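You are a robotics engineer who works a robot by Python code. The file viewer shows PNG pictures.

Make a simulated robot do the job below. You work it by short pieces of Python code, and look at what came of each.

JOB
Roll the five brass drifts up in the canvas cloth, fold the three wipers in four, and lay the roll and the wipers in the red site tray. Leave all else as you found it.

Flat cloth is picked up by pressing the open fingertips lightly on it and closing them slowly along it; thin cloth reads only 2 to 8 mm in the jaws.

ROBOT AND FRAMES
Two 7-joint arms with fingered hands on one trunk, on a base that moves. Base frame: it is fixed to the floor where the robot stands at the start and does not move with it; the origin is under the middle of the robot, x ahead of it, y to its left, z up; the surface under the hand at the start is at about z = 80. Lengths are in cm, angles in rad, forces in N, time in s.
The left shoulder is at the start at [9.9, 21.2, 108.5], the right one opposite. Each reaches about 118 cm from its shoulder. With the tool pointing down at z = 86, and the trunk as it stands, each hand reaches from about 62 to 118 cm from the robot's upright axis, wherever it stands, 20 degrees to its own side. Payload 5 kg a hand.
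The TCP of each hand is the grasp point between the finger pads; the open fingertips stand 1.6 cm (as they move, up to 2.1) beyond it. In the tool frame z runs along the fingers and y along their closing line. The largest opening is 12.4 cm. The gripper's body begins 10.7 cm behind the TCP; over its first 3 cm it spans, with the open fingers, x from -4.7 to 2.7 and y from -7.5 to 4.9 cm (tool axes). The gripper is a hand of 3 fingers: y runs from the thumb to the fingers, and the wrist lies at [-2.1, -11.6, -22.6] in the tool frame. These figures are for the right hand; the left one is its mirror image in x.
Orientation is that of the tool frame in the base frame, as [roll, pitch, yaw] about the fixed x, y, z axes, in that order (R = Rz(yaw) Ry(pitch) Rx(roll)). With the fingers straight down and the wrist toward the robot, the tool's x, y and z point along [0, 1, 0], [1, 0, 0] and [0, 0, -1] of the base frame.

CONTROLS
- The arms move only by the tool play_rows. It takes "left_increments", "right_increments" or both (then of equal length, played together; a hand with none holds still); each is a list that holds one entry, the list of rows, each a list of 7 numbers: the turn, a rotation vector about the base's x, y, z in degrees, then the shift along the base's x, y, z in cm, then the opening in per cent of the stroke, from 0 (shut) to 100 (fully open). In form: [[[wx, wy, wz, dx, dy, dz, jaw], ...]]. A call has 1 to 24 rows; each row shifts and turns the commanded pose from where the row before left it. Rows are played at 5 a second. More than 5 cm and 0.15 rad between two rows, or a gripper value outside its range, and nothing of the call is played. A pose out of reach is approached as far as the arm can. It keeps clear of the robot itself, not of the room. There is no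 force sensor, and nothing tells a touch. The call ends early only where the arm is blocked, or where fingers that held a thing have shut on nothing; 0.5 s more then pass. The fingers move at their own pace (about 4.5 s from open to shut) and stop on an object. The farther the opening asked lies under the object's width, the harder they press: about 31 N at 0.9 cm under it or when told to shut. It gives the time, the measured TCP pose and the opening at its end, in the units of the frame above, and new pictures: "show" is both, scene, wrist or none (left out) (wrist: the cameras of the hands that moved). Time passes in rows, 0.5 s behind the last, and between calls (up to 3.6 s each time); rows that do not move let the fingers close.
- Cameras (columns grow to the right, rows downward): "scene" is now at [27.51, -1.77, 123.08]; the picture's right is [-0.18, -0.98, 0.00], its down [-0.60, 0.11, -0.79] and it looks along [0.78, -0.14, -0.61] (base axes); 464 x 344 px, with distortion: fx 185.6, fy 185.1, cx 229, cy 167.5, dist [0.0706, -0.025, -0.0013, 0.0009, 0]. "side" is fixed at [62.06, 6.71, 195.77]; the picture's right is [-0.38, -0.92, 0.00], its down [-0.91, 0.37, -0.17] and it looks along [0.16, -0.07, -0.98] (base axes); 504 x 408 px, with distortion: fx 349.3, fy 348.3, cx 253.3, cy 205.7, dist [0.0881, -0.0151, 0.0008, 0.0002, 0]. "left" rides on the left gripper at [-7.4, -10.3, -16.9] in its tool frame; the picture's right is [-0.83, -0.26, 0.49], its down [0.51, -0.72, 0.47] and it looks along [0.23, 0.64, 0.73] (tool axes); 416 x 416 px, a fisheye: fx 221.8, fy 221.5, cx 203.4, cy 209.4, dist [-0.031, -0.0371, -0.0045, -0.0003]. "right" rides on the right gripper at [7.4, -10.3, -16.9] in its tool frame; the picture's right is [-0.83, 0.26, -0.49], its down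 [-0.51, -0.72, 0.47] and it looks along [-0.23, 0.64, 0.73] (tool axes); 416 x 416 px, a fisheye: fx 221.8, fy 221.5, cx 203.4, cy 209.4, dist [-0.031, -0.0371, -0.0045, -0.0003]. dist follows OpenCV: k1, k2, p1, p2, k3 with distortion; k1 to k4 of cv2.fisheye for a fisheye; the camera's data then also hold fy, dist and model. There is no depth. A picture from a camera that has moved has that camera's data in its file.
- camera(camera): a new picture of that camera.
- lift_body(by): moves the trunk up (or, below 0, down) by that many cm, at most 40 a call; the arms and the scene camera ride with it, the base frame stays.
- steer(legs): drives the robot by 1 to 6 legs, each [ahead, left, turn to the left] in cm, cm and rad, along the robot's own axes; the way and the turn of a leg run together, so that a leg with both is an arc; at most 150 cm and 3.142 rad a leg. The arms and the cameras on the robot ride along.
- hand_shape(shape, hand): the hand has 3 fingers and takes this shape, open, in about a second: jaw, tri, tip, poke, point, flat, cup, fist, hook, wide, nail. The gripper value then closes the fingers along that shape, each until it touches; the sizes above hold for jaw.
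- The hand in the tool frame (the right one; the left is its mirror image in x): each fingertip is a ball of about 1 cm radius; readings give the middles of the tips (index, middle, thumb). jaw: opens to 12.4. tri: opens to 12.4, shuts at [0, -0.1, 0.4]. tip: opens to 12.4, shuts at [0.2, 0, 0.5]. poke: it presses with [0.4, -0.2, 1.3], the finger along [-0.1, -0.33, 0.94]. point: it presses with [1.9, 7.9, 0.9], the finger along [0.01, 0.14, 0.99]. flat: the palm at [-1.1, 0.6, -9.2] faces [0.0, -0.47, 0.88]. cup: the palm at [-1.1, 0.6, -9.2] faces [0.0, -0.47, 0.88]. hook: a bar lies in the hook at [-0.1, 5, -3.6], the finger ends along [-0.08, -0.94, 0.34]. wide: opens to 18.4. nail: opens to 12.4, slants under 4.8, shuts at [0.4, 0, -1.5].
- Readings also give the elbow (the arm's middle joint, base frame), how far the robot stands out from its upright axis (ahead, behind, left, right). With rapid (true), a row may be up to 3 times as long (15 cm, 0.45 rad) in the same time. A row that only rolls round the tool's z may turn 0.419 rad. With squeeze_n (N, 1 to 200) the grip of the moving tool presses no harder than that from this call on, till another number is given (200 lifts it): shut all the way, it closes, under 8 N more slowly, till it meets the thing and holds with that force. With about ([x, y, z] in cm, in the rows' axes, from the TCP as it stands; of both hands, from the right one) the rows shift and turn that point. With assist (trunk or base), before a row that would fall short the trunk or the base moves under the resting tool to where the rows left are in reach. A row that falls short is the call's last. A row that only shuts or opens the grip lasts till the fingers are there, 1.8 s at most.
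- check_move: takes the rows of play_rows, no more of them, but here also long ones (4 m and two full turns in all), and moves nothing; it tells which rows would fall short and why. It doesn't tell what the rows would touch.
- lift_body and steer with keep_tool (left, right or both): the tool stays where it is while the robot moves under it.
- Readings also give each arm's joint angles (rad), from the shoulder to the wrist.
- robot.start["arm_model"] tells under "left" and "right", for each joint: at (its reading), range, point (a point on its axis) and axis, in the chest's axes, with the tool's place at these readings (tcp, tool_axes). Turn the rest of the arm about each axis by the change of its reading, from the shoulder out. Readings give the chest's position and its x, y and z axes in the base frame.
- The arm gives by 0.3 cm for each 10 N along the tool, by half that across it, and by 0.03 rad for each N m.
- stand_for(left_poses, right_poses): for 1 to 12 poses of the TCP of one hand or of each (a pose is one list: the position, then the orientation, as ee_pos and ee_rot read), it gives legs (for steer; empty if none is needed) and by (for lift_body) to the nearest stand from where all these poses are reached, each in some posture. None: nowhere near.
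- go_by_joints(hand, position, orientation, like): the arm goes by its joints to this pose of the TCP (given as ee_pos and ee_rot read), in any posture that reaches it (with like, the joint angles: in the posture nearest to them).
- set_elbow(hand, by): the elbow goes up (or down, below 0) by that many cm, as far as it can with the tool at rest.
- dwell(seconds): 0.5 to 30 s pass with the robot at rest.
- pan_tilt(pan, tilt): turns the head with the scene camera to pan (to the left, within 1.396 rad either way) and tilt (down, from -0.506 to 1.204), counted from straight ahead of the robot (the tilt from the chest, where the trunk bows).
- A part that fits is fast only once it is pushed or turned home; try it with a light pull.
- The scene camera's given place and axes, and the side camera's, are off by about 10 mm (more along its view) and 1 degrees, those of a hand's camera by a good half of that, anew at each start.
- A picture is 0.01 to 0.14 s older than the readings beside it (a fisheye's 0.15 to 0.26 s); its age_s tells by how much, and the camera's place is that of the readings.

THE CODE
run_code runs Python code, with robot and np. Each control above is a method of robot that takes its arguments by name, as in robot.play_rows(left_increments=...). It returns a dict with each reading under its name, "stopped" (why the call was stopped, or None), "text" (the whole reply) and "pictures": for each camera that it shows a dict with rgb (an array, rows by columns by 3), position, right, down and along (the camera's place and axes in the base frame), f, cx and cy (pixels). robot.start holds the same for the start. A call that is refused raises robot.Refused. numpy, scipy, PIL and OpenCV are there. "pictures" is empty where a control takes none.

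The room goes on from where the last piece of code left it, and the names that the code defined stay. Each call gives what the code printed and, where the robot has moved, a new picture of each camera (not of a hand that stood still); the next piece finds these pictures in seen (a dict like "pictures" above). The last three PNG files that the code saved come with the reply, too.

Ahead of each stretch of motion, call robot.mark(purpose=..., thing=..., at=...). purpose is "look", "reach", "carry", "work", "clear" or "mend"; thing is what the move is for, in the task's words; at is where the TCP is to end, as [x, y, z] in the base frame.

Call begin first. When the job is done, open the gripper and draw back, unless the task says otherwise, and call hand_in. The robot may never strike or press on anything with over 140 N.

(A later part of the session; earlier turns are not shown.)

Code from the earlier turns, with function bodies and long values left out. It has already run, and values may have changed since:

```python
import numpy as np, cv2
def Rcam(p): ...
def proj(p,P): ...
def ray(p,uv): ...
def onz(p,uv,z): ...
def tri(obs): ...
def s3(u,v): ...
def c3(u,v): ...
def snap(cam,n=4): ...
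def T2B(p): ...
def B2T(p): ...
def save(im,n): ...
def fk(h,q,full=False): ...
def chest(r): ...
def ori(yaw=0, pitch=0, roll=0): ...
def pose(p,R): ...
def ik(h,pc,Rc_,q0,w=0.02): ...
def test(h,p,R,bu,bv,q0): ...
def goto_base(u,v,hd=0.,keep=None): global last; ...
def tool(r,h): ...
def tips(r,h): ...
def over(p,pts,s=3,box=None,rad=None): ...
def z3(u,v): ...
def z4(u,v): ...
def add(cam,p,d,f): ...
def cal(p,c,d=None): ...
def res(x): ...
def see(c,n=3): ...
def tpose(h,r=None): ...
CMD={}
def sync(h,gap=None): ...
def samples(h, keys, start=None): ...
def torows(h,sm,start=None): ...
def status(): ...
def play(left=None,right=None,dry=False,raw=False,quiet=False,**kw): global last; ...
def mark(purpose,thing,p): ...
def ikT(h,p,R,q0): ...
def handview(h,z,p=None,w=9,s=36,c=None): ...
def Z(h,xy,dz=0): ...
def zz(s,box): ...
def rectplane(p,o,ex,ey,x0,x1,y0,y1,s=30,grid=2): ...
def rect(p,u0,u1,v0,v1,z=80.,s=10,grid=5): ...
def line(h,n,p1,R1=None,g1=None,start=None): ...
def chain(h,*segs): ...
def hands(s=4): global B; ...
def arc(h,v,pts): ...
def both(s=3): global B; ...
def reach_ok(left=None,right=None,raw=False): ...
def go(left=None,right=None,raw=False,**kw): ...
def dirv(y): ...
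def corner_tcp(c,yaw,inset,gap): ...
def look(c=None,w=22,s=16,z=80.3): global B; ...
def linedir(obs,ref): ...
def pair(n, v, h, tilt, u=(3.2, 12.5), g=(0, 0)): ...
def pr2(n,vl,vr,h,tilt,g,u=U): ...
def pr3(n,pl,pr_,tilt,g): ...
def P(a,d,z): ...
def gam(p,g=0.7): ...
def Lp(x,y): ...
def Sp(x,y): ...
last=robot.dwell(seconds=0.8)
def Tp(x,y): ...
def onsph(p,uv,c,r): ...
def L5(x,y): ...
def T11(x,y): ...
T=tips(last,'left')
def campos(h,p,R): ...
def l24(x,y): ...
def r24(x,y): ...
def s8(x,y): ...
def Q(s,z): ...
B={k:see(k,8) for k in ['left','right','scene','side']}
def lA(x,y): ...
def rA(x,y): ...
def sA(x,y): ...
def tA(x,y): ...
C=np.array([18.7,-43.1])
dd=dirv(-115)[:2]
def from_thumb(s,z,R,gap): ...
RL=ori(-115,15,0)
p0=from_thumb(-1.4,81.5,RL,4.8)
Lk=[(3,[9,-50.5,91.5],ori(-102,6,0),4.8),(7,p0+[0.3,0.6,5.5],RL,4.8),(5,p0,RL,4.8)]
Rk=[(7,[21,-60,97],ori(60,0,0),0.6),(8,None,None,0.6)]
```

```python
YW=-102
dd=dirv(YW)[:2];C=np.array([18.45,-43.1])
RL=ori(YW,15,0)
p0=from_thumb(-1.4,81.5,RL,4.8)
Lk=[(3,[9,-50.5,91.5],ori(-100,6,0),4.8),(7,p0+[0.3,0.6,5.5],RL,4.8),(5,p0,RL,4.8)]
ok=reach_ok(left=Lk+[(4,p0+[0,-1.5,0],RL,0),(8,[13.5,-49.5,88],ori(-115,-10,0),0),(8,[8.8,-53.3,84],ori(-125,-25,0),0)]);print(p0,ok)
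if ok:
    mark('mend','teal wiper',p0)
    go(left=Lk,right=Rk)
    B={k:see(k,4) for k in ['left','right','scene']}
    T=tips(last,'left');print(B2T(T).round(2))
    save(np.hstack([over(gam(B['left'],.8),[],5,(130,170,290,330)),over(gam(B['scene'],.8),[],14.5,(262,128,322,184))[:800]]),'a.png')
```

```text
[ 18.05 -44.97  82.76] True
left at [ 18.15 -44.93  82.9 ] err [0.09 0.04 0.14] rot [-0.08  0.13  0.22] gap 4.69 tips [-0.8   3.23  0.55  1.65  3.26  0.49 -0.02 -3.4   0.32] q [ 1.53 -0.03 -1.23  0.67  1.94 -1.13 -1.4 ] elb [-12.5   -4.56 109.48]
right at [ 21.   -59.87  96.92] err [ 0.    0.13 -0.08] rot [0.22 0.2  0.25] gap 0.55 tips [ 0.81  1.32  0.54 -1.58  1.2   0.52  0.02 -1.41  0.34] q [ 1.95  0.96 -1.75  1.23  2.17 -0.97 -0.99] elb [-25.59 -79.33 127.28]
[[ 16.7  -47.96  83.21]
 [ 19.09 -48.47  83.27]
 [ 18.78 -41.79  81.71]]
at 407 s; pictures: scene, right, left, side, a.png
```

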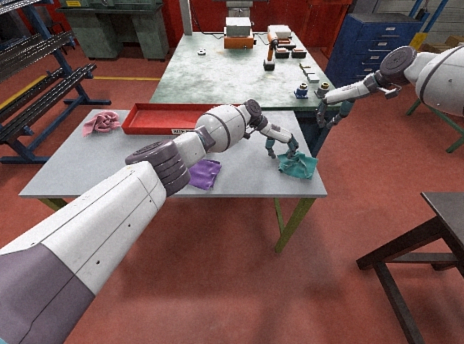

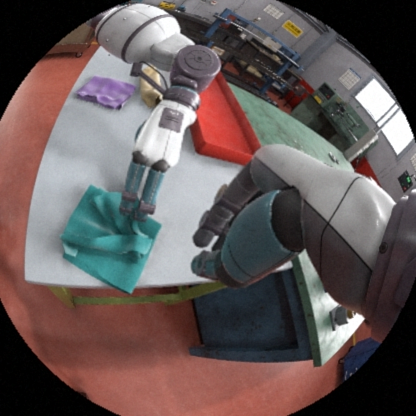

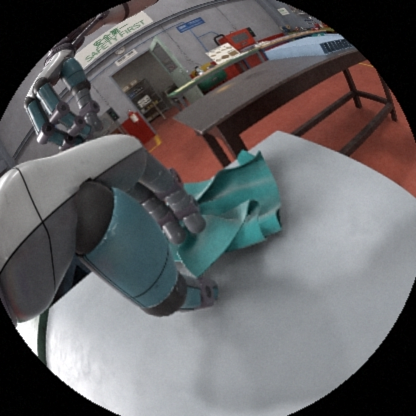

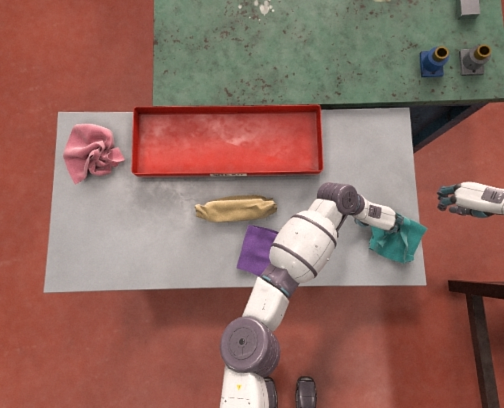

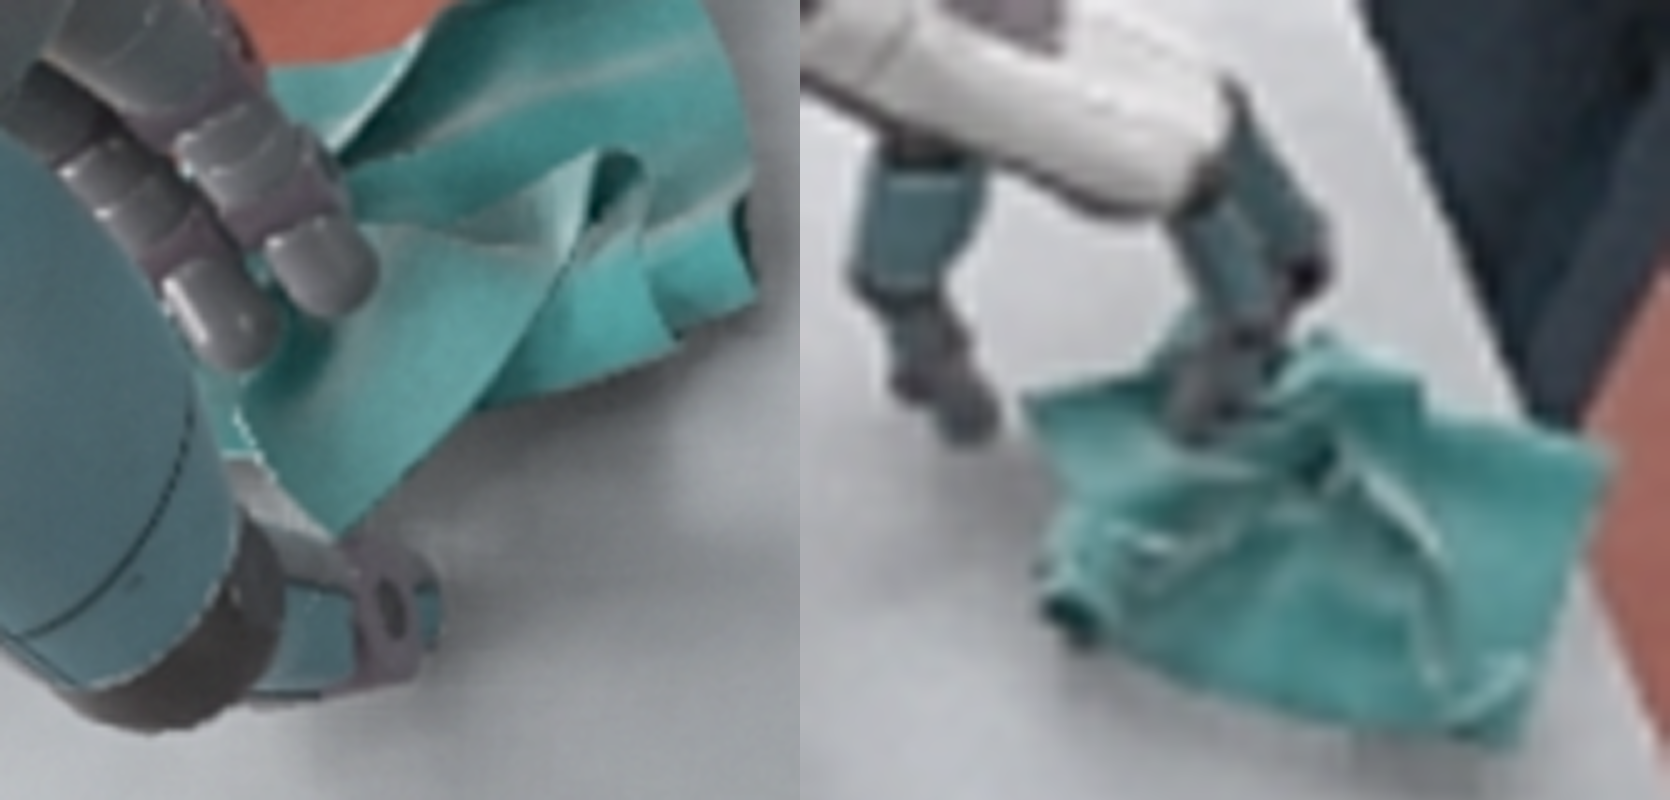

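```python
L=chain('left',(6,from_thumb(1.0,81.75,RL,2.4),RL,2.4),(6,from_thumb(2.4,83.0,RL,0.0),RL,0.0),(2,None,None,0))
p1=L[-1][0]
L+=line('left',3,p1+[-0.5,-0.5,2.0],RL,0,start=L[-1])
go(left=L,raw=True,squeeze_n=200)
B={k:see(k,4) for k in ['left','right','scene']}
save(np.hstack([over(gam(B['left'],.8),[],5,(130,170,290,330)),over(gam(B['scene'],.8),[],14.5,(262,128,322,184))[:800]]),'a.png')
```

```text
STOPPED stopped in row 17 (left hand): the held thing left the tool; the commanded pose is now the measured one
time: 410.6
left_ee_pos: [57.56, -35.82, 85.53]
left_ee_rot: [2.875, 0.002, -0.578]
left_finger_gap: 0.0
left_shape: jaw
left_fingertips: [[-0.9, 0.87, 0.59], [1.48, 0.39, 0.65], [0.14, -0.67, 0.51]]
left_joint angles: [1.604, -0.007, -1.386, 0.745, 2.08, -1.061, -1.346]
left_elbow: [46.5, 14.9, 112.0]
right_ee_pos: [56.31, -49.35, 96.91]
right_ee_rot: [3.14, -0.005, 2.25]
right_finger_gap: 0.55
right_shape: jaw
right_fingertips: [[0.81, 1.32, 0.54], [-1.58, 1.2, 0.52], [0.02, -1.41, 0.34]]
right_joint angles: [1.953, 0.962, -1.751, 1.232, 2.169, -0.969, -0.993]
right_elbow: [5.8, -50.59, 127.3]
left joints allow a turn about the tool's z of: [0.349, -0.698]
trunk travel left (down, up): [-47.5, 8.8]
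robot x, y, heading: [-7.2, 16.84, -0.367]
stands out: [91.0, 26.0, 28.0, 67.0]
chest position: [-3.28, 15.46, 129.27]
chest axes: [[0.8602, -0.3295, -0.3892], [0.3577, 0.9339, -0.0001], [0.3634, -0.1391, 0.9212]]
head pan, tilt: [0.002, 0.848]
stopped in row 17 (left hand): the held thing left the tool; the commanded pose is now the measured one
left at [ 17.29 -46.84  85.53] err [ 0.04  0.07 -0.11] rot [-0.25  0.17  0.22] gap 0.0 tips [-0.9   0.87  0.59  1.48  0.39  0.65  0.14 -0.67  0.51] q [ 1.6  -0.01 -1.39  0.74  2.08 -1.06 -1.35] elb [-11.47  -3.62 112.  ]
right at [ 21.04 -59.9   96.91] err [ 0.04  0.1  -0.09] rot [0.22 0.2  0.25] gap 0.55 tips [ 0.81  1.32  0.54 -1.58  1.2   0.52  0.02 -1.41  0.34] q [ 1.95  0.96 -1.75  1.23  2.17 -0.97 -0.99] elb [-25.55 -79.43 127.3 ]
Traceback (most recent call last):
  File "code132", line 4, in <module>
    go(left=L,raw=True,squeeze_n=200)
    ~~^^^^^^^^^^^^^^^^^^^^^^^^^^^^^^^
  File "code55", line 14, in go
    return play(left=left,right=right,raw=raw,**kw)
  File "code10", line 57, in play
    raise RuntimeError('stopped')
RuntimeError: stopped
at 411 s; pictures: scene, left, side
```

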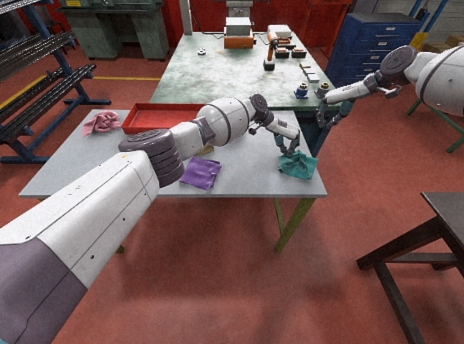

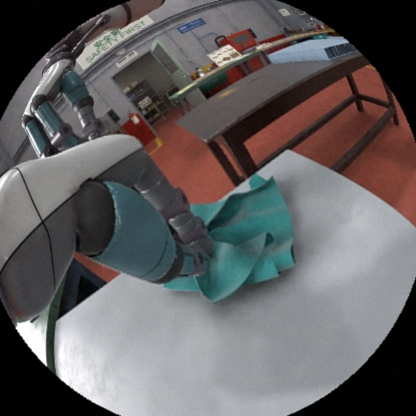

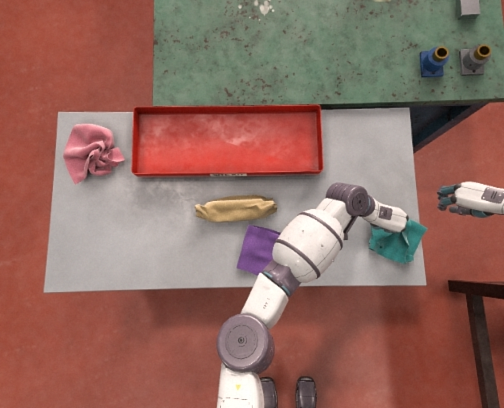

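```python
B={k:see(k,6) for k in ['left','right','scene','side']}
save(np.hstack([over(gam(B['left'],.8),[],5,(145,160,305,320)),over(gam(B['scene'],.8),[],14.5,(262,128,322,184))[:800]]),'a.png')
save(np.hstack([over(gam(B['right'],.8),[],7,(55,175,175,295)),over(gam(B['side'],.8),[],12,(360,198,430,268))]),'b.png')
print(CMD['left'])
```

```text
[array([ 17.29, -46.84,  85.53]), array([[ 0.98, -0.2 , -0.06],
       [-0.2 , -0.94, -0.26],
       [-0.  ,  0.26, -0.96]]), np.float64(0.0)]
at 414 s; pictures: a.png, b.png
```

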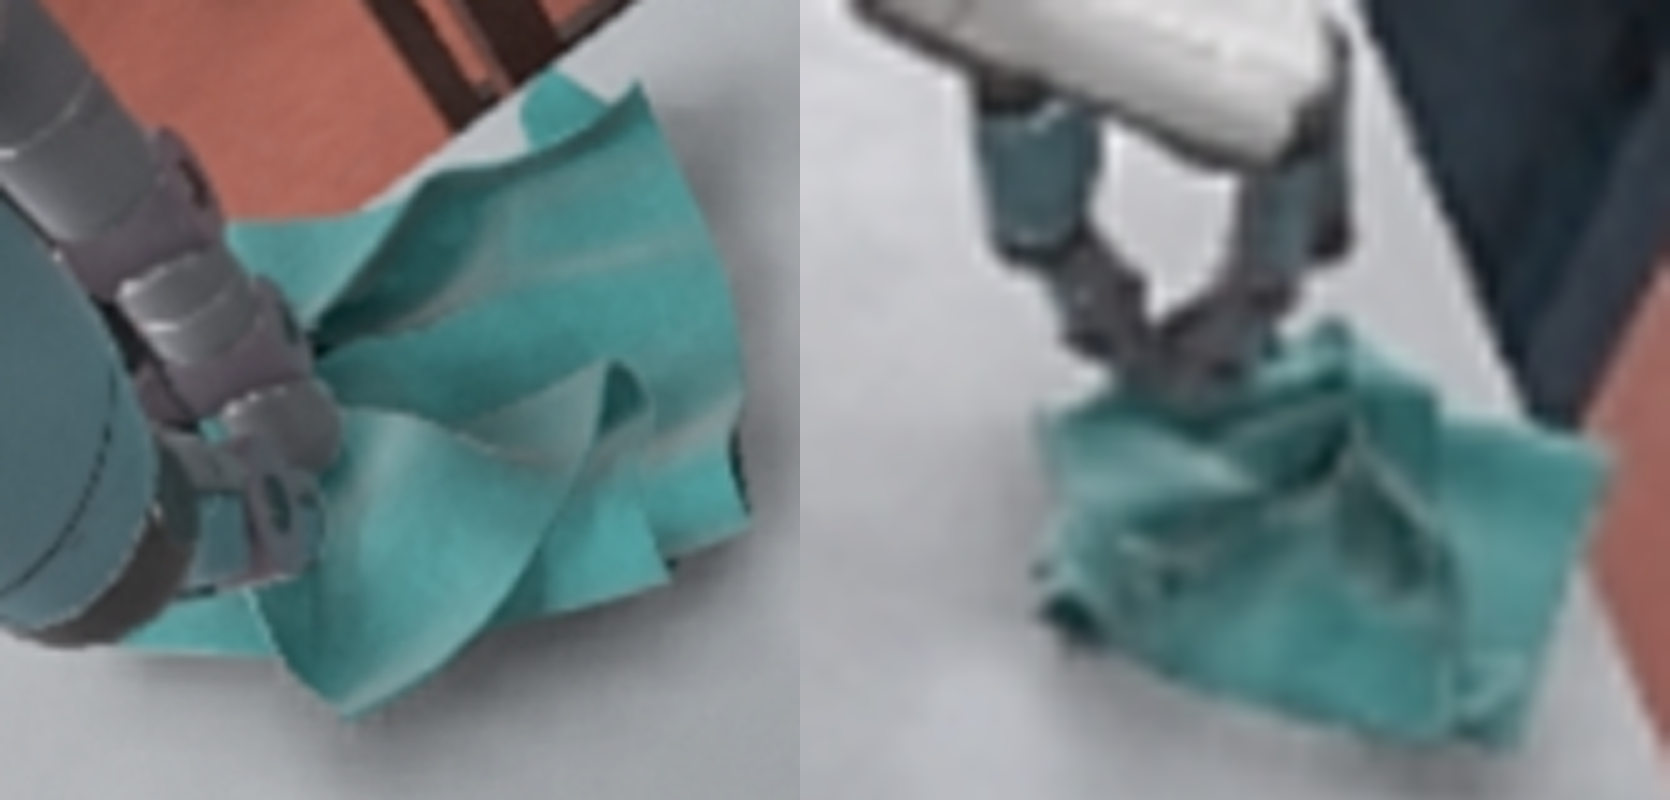

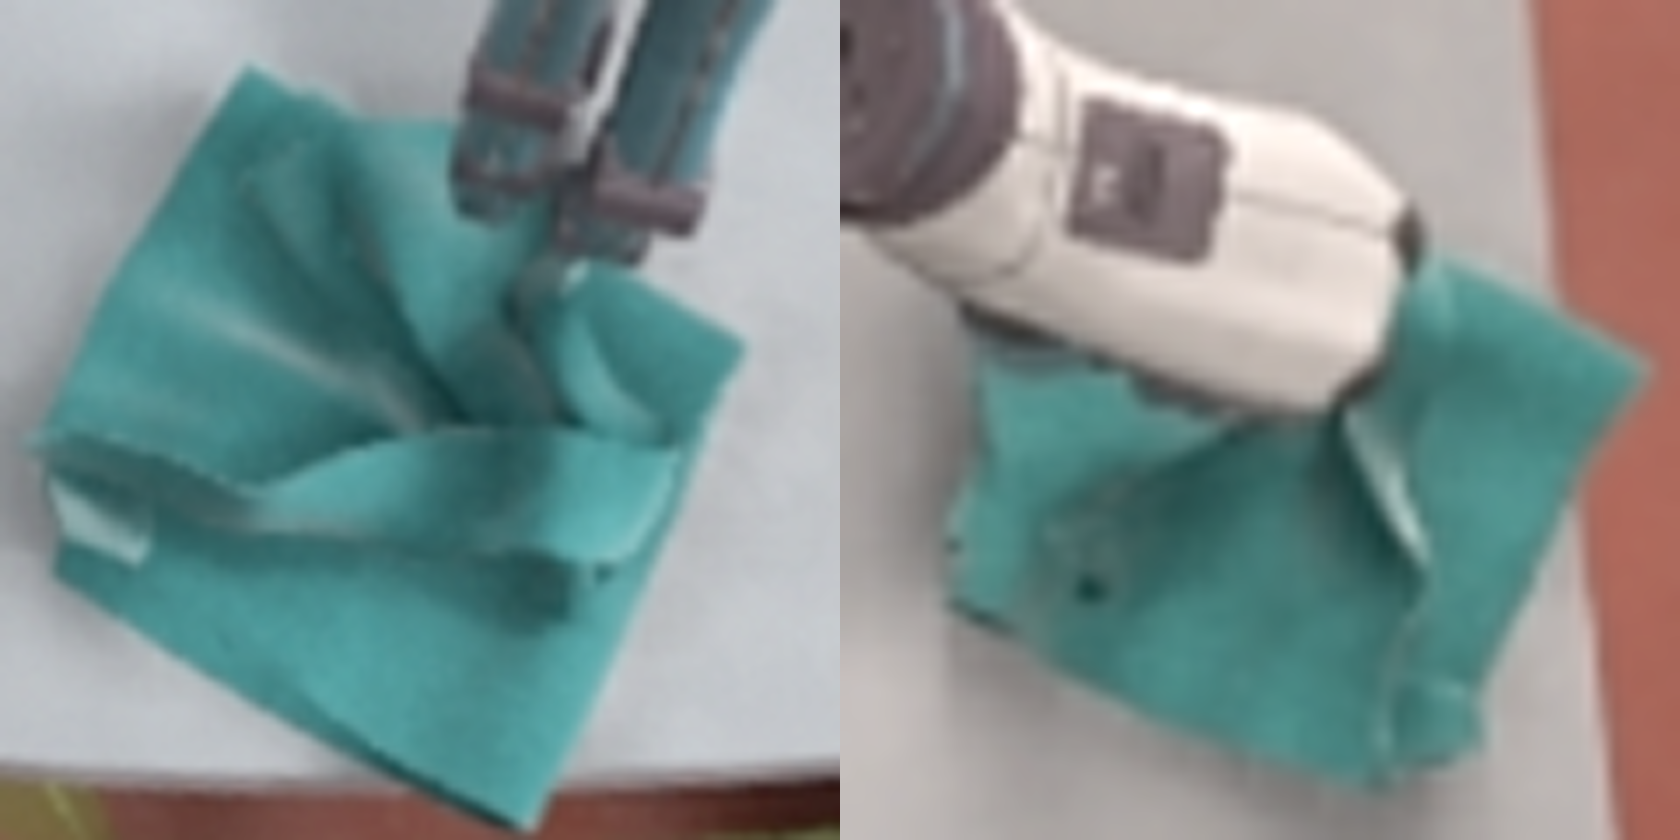

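```python
def l5(x,y): return (B['left'],(145+(x+.5)/5-.5,160+(y+.5)/5-.5))
def s14(x,y): return (B['scene'],(262+(x-800+.5)/14.5-.5,128+(y+.5)/14.5-.5))
X,r=tri([l5(349,716),s14(1038,405)]);print(B2T(X).round(2),r)
for z in [81,81.5,82,82.5]: print(z,B2T(onz(*l5(349,716),z)).round(2),B2T(onz(*s14(1038,405),z)).round(2))
save(np.hstack([rect(gam(B[k]),4,28,-62,-38,z=81.8,s=32,grid=2) for k in ['left','right']]),'c.png')
```

```text
[ 18.57 -43.85  81.78] [0.22 0.22]
81 [[ 18.96 -44.65  81.  ]] [[ 19.13 -43.94  81.  ]]
81.5 [[ 18.79 -44.3   81.5 ]] [[ 18.64 -43.75  81.5 ]]
82 [[ 18.62 -43.94  82.  ]] [[ 18.14 -43.57  82.  ]]
82.5 [[ 18.45 -43.58  82.5 ]] [[ 17.65 -43.39  82.5 ]]
at 414 s; pictures: c.png
```

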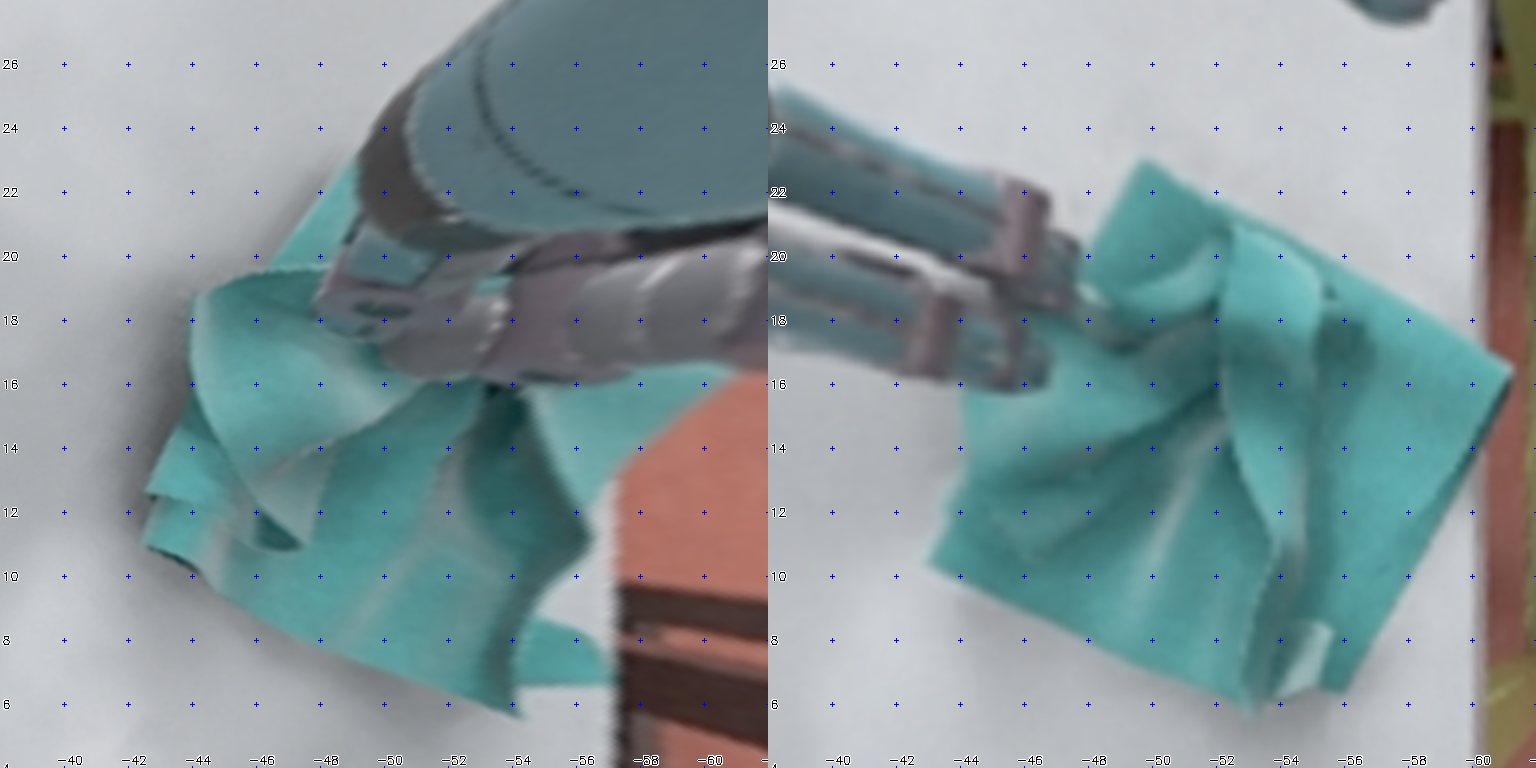

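```python
C=np.array([18.5,-43.8]);dd=dirv(-130)[:2]
def from_fingers(s,z,R,gap): return np.r_[C+s*dd,z]-R@np.array([-0.35,gap/2+0.98,0.48])
RR=ori(50,-20,0)
p0=from_fingers(-1.7,80.9,RR,5.5)
Lk=[(3,[16,-43,90],ori(-100,10,0),0.6),(7,[8,-22,93],ori(-100,5,0),0.6),(6,None,None,0.6)]
Rk=[(4,[20,-57,96],ori(58,-5,0),5.5),(7,p0+[0.3,0.3,6],RR,5.5),(5,p0,RR,5.5)]
mark('mend','teal wiper',p0)
go(left=Lk,right=Rk)
B={k:see(k,4) for k in ['left','right','scene']}
T=tips(last,'right');print(B2T(T).round(2))
save(np.hstack([over(gam(B['right'],.8),[],5,(110,170,270,330)),over(gam(B['scene'],.8),[],14.5,(262,128,322,184))[:800]]),'a.png')
save(over(gam(B['left'],.8),[],2.4,(90,90,416,416)),'b.png')
```

```text
left at [  8.01 -22.02  92.98] err [ 0.01 -0.02 -0.02] rot [-0.34 -0.17  0.16] gap 0.77 tips [-0.86  1.3   0.4   1.52  1.32  0.49 -0.03 -1.39  0.29] q [ 1.71  0.61 -1.48  1.55  1.96 -1.03 -1.  ] elb [-16.43  24.5  118.11]
right at [ 17.25 -44.67  82.48] err [ 0.08  0.16 -0.15] rot [0.36 0.3  0.34] gap 5.26 tips [ 0.8   3.67  0.5  -1.57  3.65  0.54  0.09 -3.81  0.4 ] q [ 1.96  0.69 -2.02  1.35  1.76 -0.84 -0.28] elb [-16.88 -70.03 126.4 ]
[[ 18.72 -41.63  80.77]
 [ 20.53 -43.17  80.72]
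 [ 14.82 -47.48  83.4 ]]
at 417 s; pictures: scene, right, left, side, a.png, b.png
```

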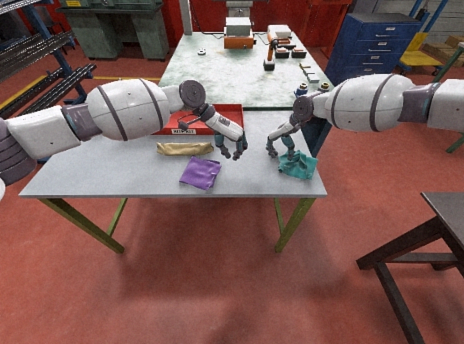

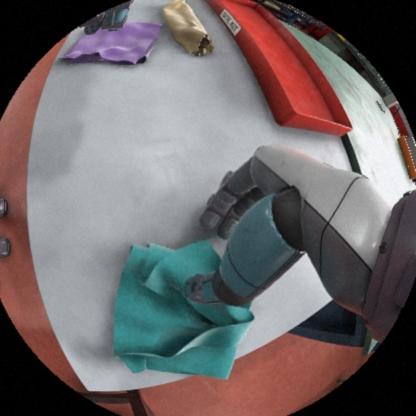

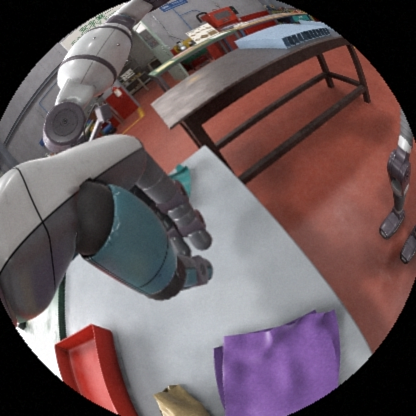

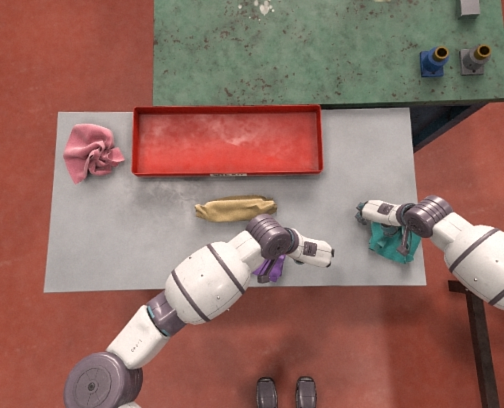

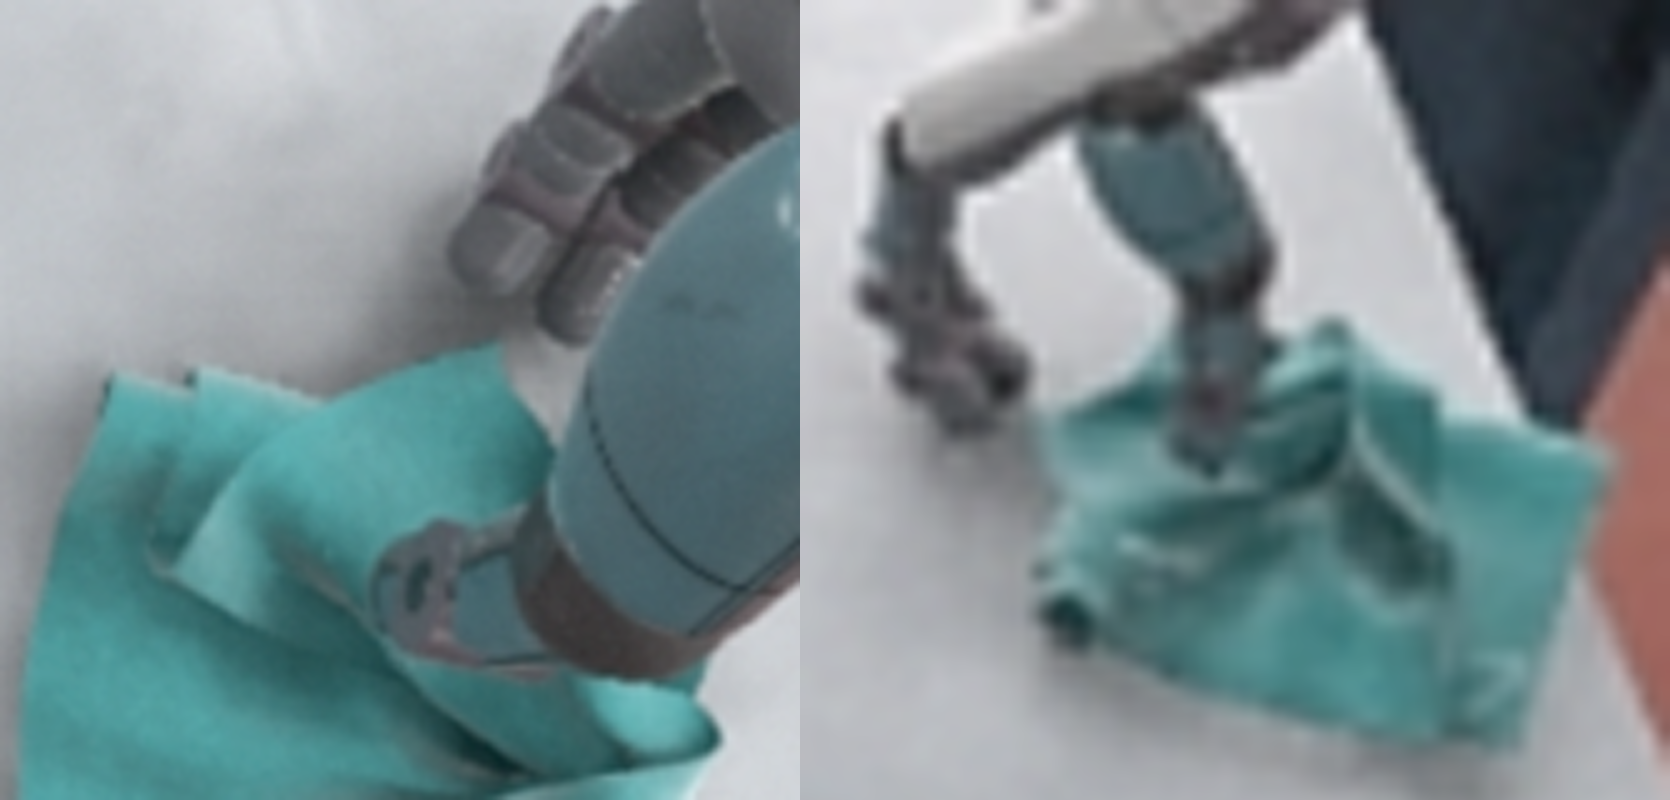

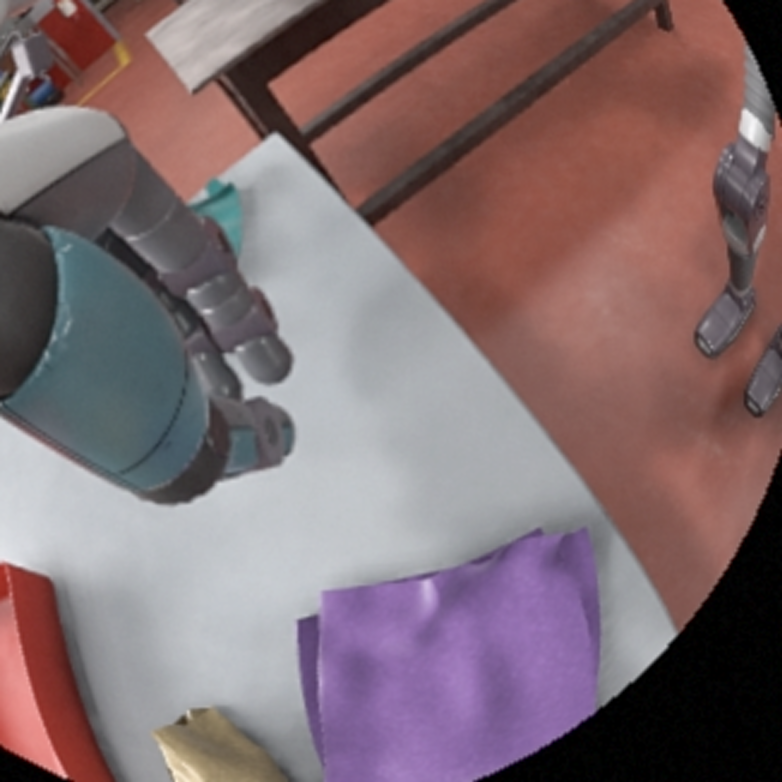

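```python
c_r=B2T(onz(B['right'],(110+500.5/5-.5,170+345.5/5-.5),81.7))[0];print(c_r.round(2))
C=0.5*(C+c_r[:2]) if np.linalg.norm(C-c_r[:2])<1.5 else C
R2=ori(50,-22,0)
R_=chain('right',(5,from_fingers(0.8,80.95,R2,3.4),R2,3.4),(3,from_fingers(1.9,82.2,R2,2.0),R2,2.0),(4,from_fingers(2.8,82.8,R2,0),R2,0.0),(3,None,None,0))
try:
    go(right=R_,raw=True,squeeze_n=200)
except RuntimeError: pass
B={k:see(k,4) for k in ['left','right','scene']}
save(np.hstack([over(gam(B['right'],.8),[],5,(110,170,270,330)),over(gam(B['scene'],.8),[],14.5,(262,128,322,184))[:800]]),'a.png')
```

```text
[ 18.11 -43.49  81.7 ]
left at [  8.   -22.01  93.  ] err [ 0.   -0.01  0.  ] rot [-0.34 -0.17  0.16] gap 0.77 tips [-0.86  1.3   0.4   1.52  1.32  0.49 -0.03 -1.39  0.29] q [ 1.71  0.61 -1.48  1.55  1.96 -1.03 -0.99] elb [-16.45  24.5  118.  ]
right at [ 15.85 -45.98  83.43] err [ 0.09  0.14 -0.18] rot [0.32 0.26 0.05] gap 0.13 tips [ 0.39  0.55  0.28 -1.63  0.81  0.23 -0.59 -0.49  0.15] q [ 2.    0.71 -2.05  1.4   1.76 -0.86 -0.26] elb [-17.5  -70.94 127.71]
at 423 s; pictures: scene, right, side, a.png
```

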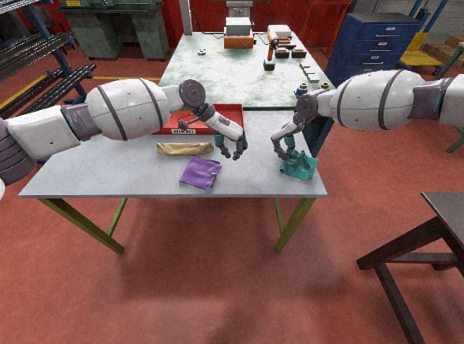

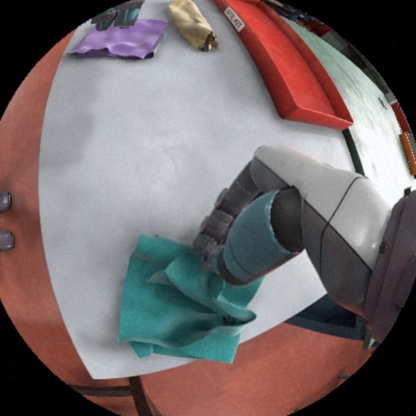

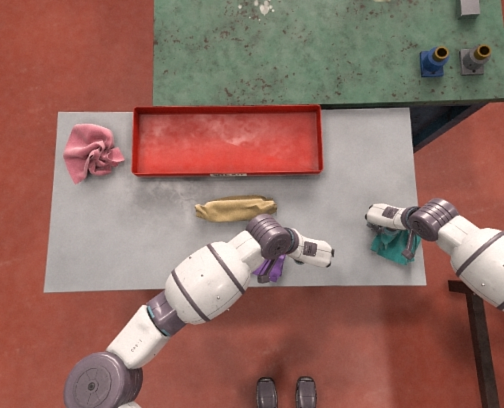

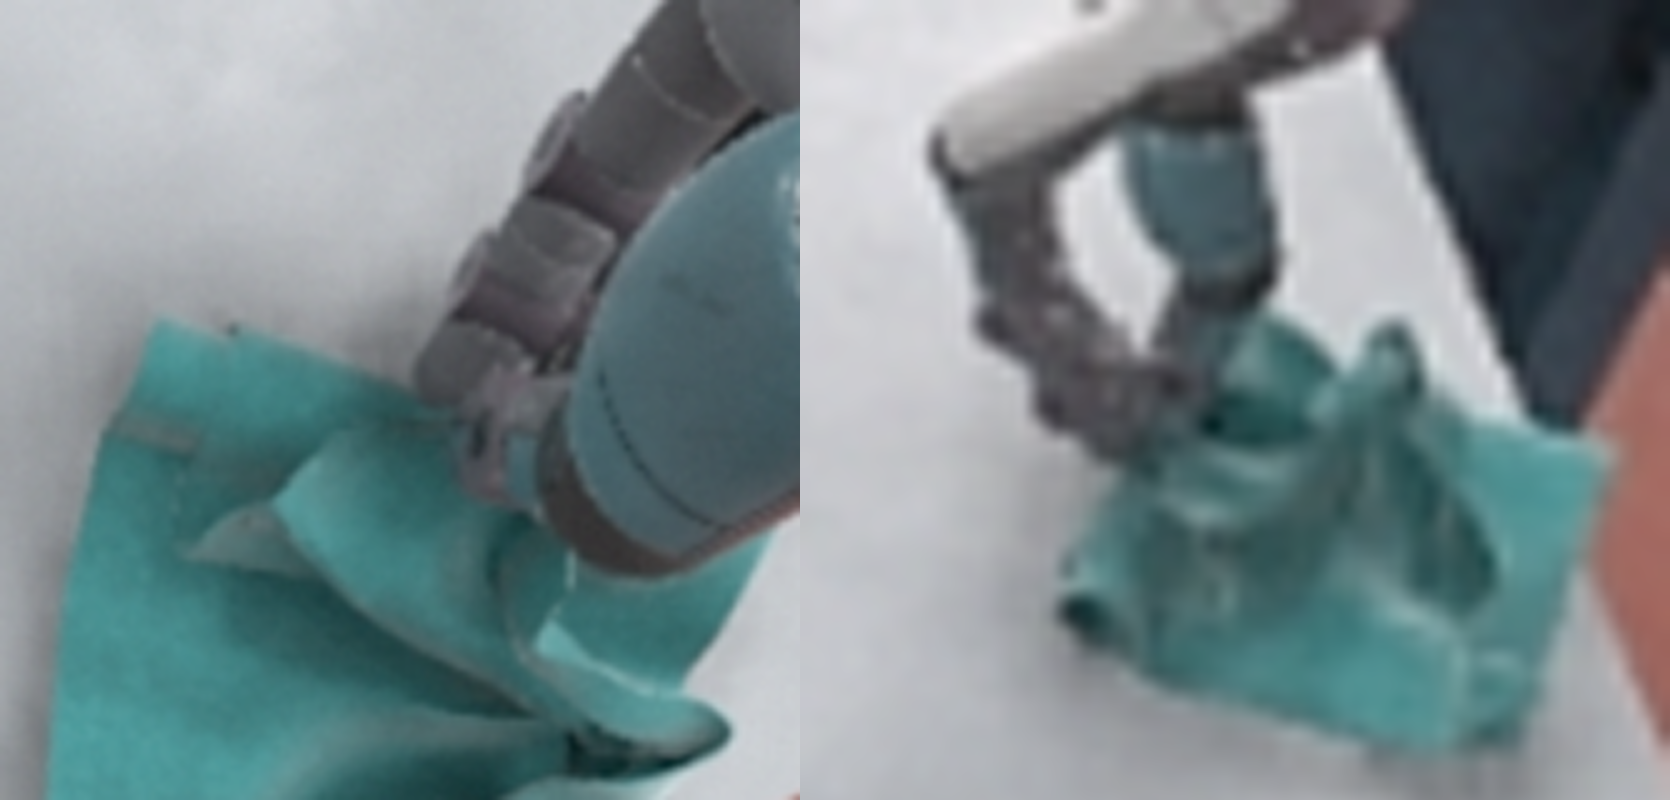

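```python
try:
    go(right=[(3,[15.4,-46.3,86.0],ori(50,-18,0),0),(4,[13.2,-48.3,88.6],ori(45,-5,0),0)])
except RuntimeError: pass
B={k:see(k,4) for k in ['left','right','scene']}
save(np.hstack([over(gam(B['right'],.8),[],4,(90,190,290,390)),over(gam(B['scene'],.8),[],14.5,(262,128,322,184))[:800]]),'a.png')
```

```text
left at [  8.02 -21.98  92.97] err [ 0.02  0.02 -0.03] rot [-0.4  -0.16  0.16] gap 0.77 tips [-0.86  1.3   0.4   1.52  1.32  0.49 -0.03 -1.39  0.29] q [ 1.71  0.61 -1.48  1.55  1.96 -1.03 -0.99] elb [-16.43  24.51 118.1 ]
right at [ 13.27 -48.12  88.48] err [ 0.07  0.18 -0.12] rot [0.43 0.3  0.07] gap 0.0 tips [ 0.59  0.55  0.42 -1.61  0.75  0.38 -0.47 -0.4   0.13] q [ 2.02  0.96 -2.    1.65  1.68 -0.63 -0.17] elb [-25.9  -79.68 128.62]
at 425 s; pictures: scene, right, side, a.png
```

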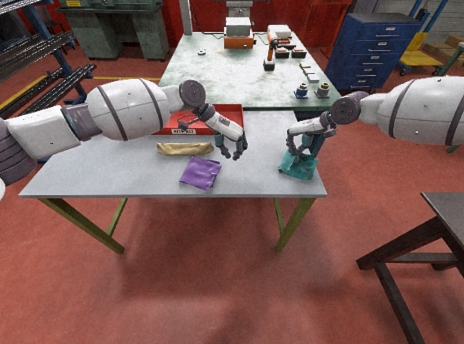

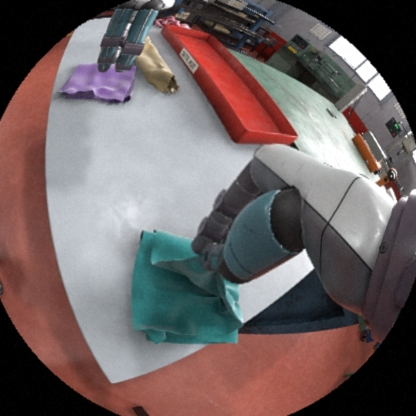

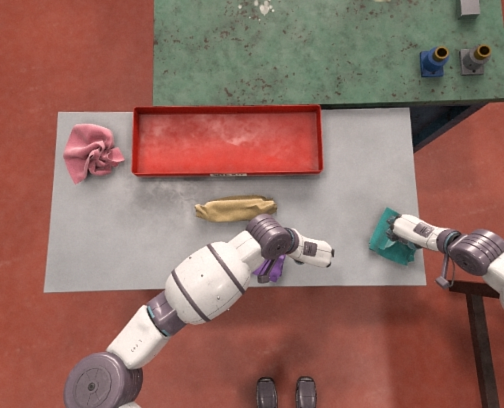

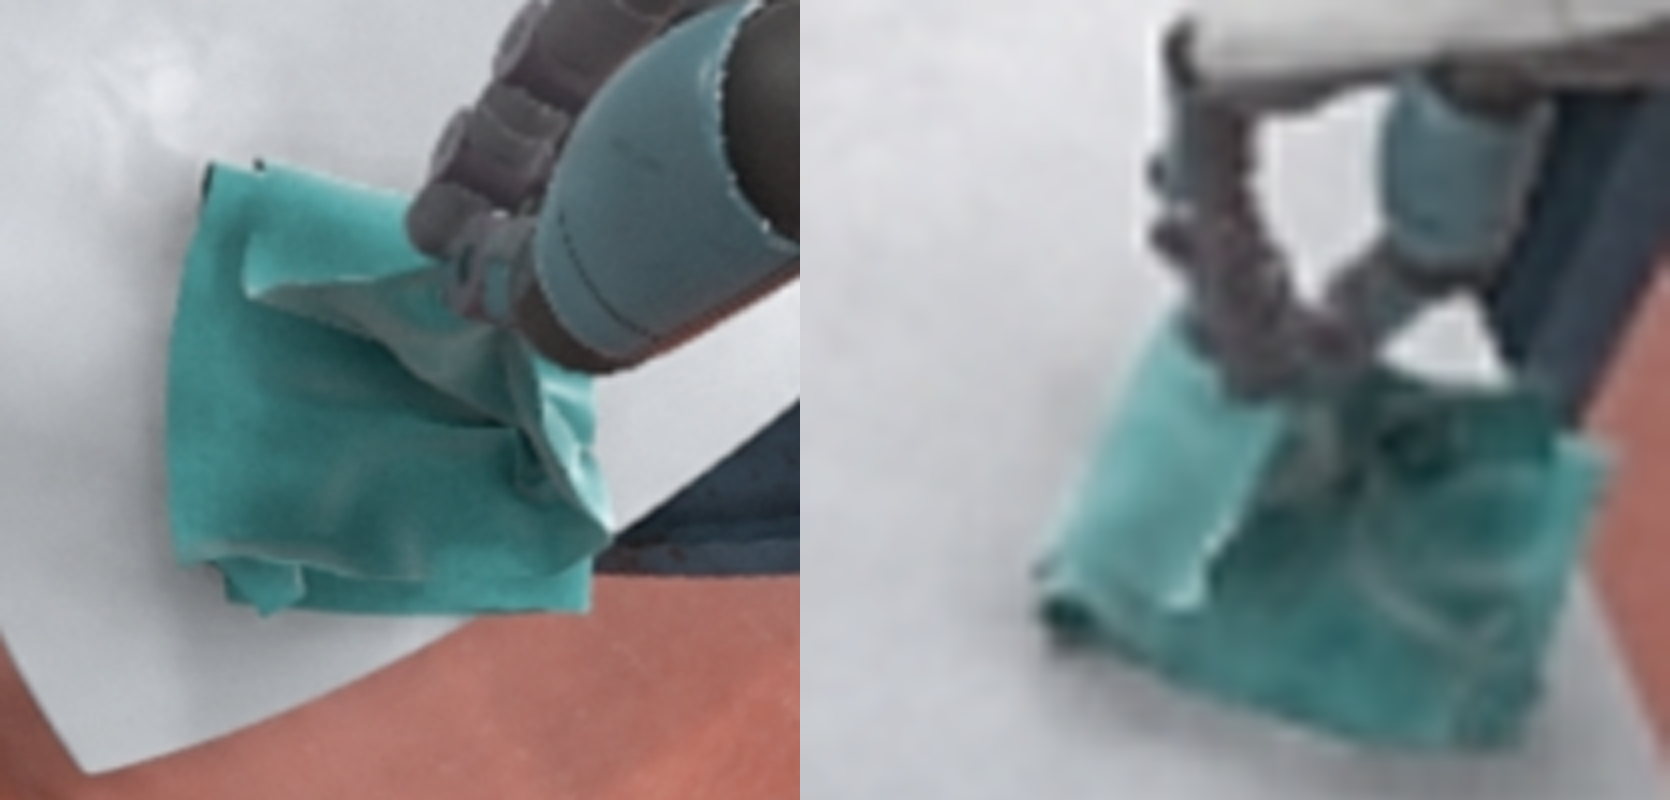

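```python
mark('work','teal wiper',[8.8,-54.6,83.0])
try:
    go(right=[(4,[10.6,-52.0,86.8],ori(38,12,0),0),(4,[8.8,-54.6,83.3],ori(32,28,0),0)])
except RuntimeError: pass
B={k:see(k,4) for k in ['left','right','scene','side']}
save(np.hstack([over(gam(B['right'],.8),[],4,(90,150,290,350)),over(gam(B['scene'],.8),[],14.5,(266,135,326,191))[:800]]),'a.png')
save(rect(gam(B['side']),0,28,-66,-38,z=80.8,s=24,grid=2),'b.png')
```

```text
left at [  8.01 -22.02  92.99] err [ 0.01 -0.02 -0.01] rot [-0.34 -0.17  0.16] gap 0.77 tips [-0.86  1.3   0.4   1.52  1.32  0.49 -0.03 -1.39  0.29] q [ 1.71  0.61 -1.48  1.55  1.96 -1.03 -0.99] elb [-16.44  24.5  117.97]
right at [  8.9  -54.55  83.14] err [ 0.1   0.05 -0.16] rot [0.3  0.06 0.29] gap 0.0 tips [ 0.89  0.35  0.37 -1.59  0.7   0.38 -0.41 -0.39  0.02] q [ 1.13  1.26 -1.24  1.8   0.8  -0.04  0.42] elb [-42.97 -86.77 115.89]
at 428 s; pictures: scene, right, side, a.png, b.png
```

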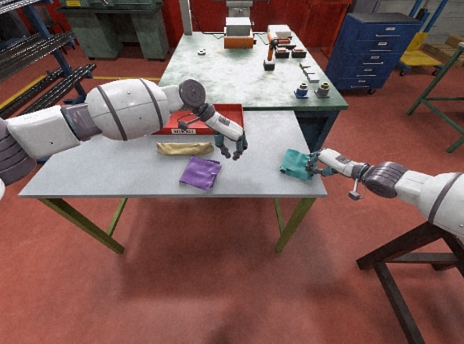

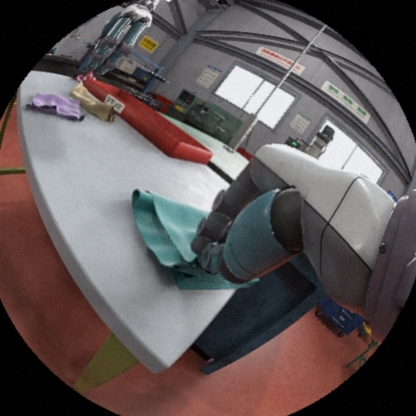

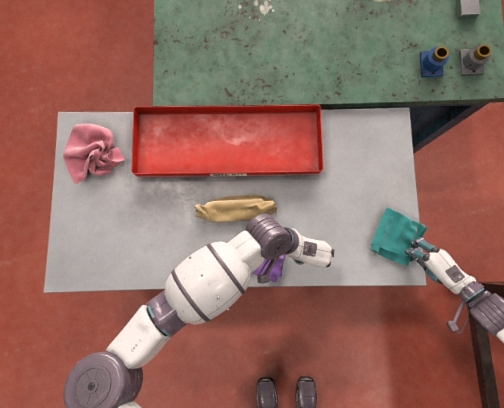

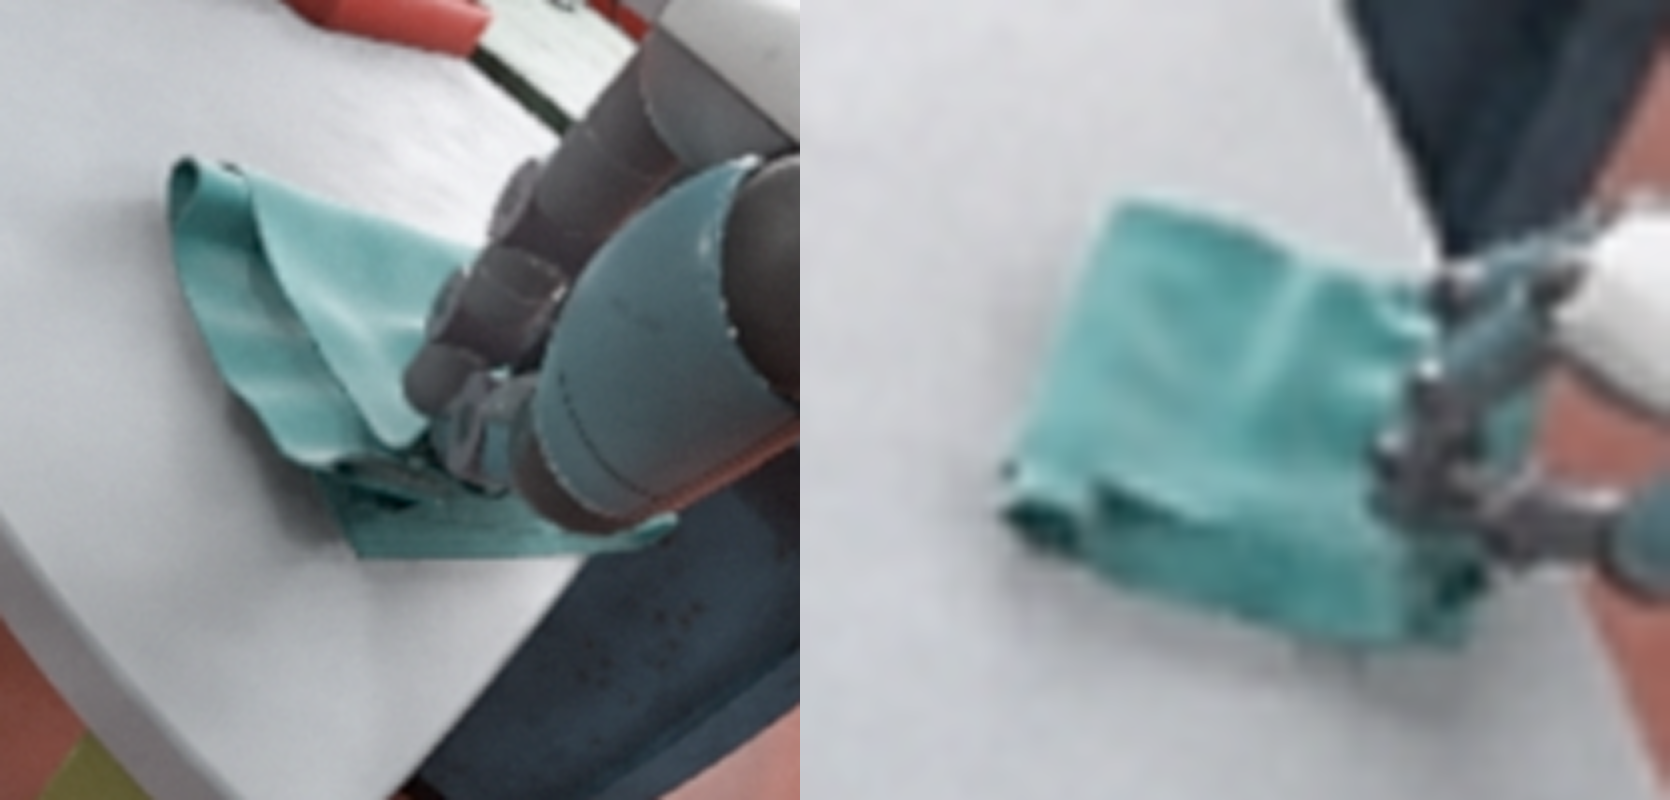

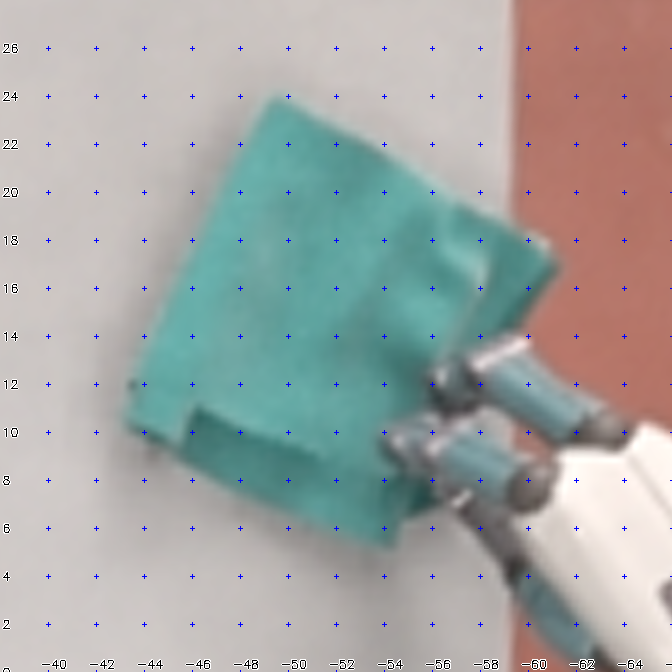

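```python
mark('clear','teal wiper',[6,-54,95])
go(right=[(5,[8.5,-54.8,84.3],ori(32,28,0),2.6),(3,[7.0,-56.0,87.0],ori(32,25,0),2.6),(5,[5,-50,96],ori(25,10,0),2.6)])
B={k:see(k,4) for k in ['left','right','scene','side']}
save(np.hstack([over(gam(B['right'],.8),[],4,(60,150,260,350)),over(gam(B['scene'],.8),[],14.5,(266,135,326,191))[:800]]),'a.png')
save(np.hstack([rect(gam(B['side']),0,28,-66,-38,z=80.8,s=24,grid=2),rect(gam(B['side']),30,58,33,61,z=80.8,s=24,grid=2)]),'b.png')
```

```text
left at [  8.03 -22.02  92.96] err [ 0.03 -0.02 -0.04] rot [-0.34 -0.17  0.16] gap 0.77 tips [-0.86  1.3   0.4   1.52  1.32  0.49 -0.03 -1.39  0.29] q [ 1.71  0.61 -1.48  1.55  1.96 -1.03 -0.99] elb [-16.44  24.5  117.97]
right at [  5.1  -49.92  95.86] err [ 0.1   0.08 -0.14] rot [0.16 0.33 0.18] gap 2.77 tips [ 0.81  2.37  0.46 -1.57  2.34  0.48 -0.02 -2.44  0.33] q [ 1.66  1.3  -1.5   2.09  0.95 -0.67  0.6 ] elb [-40.36 -87.46 123.71]
at 431 s; pictures: scene, right, side, a.png, b.png
```

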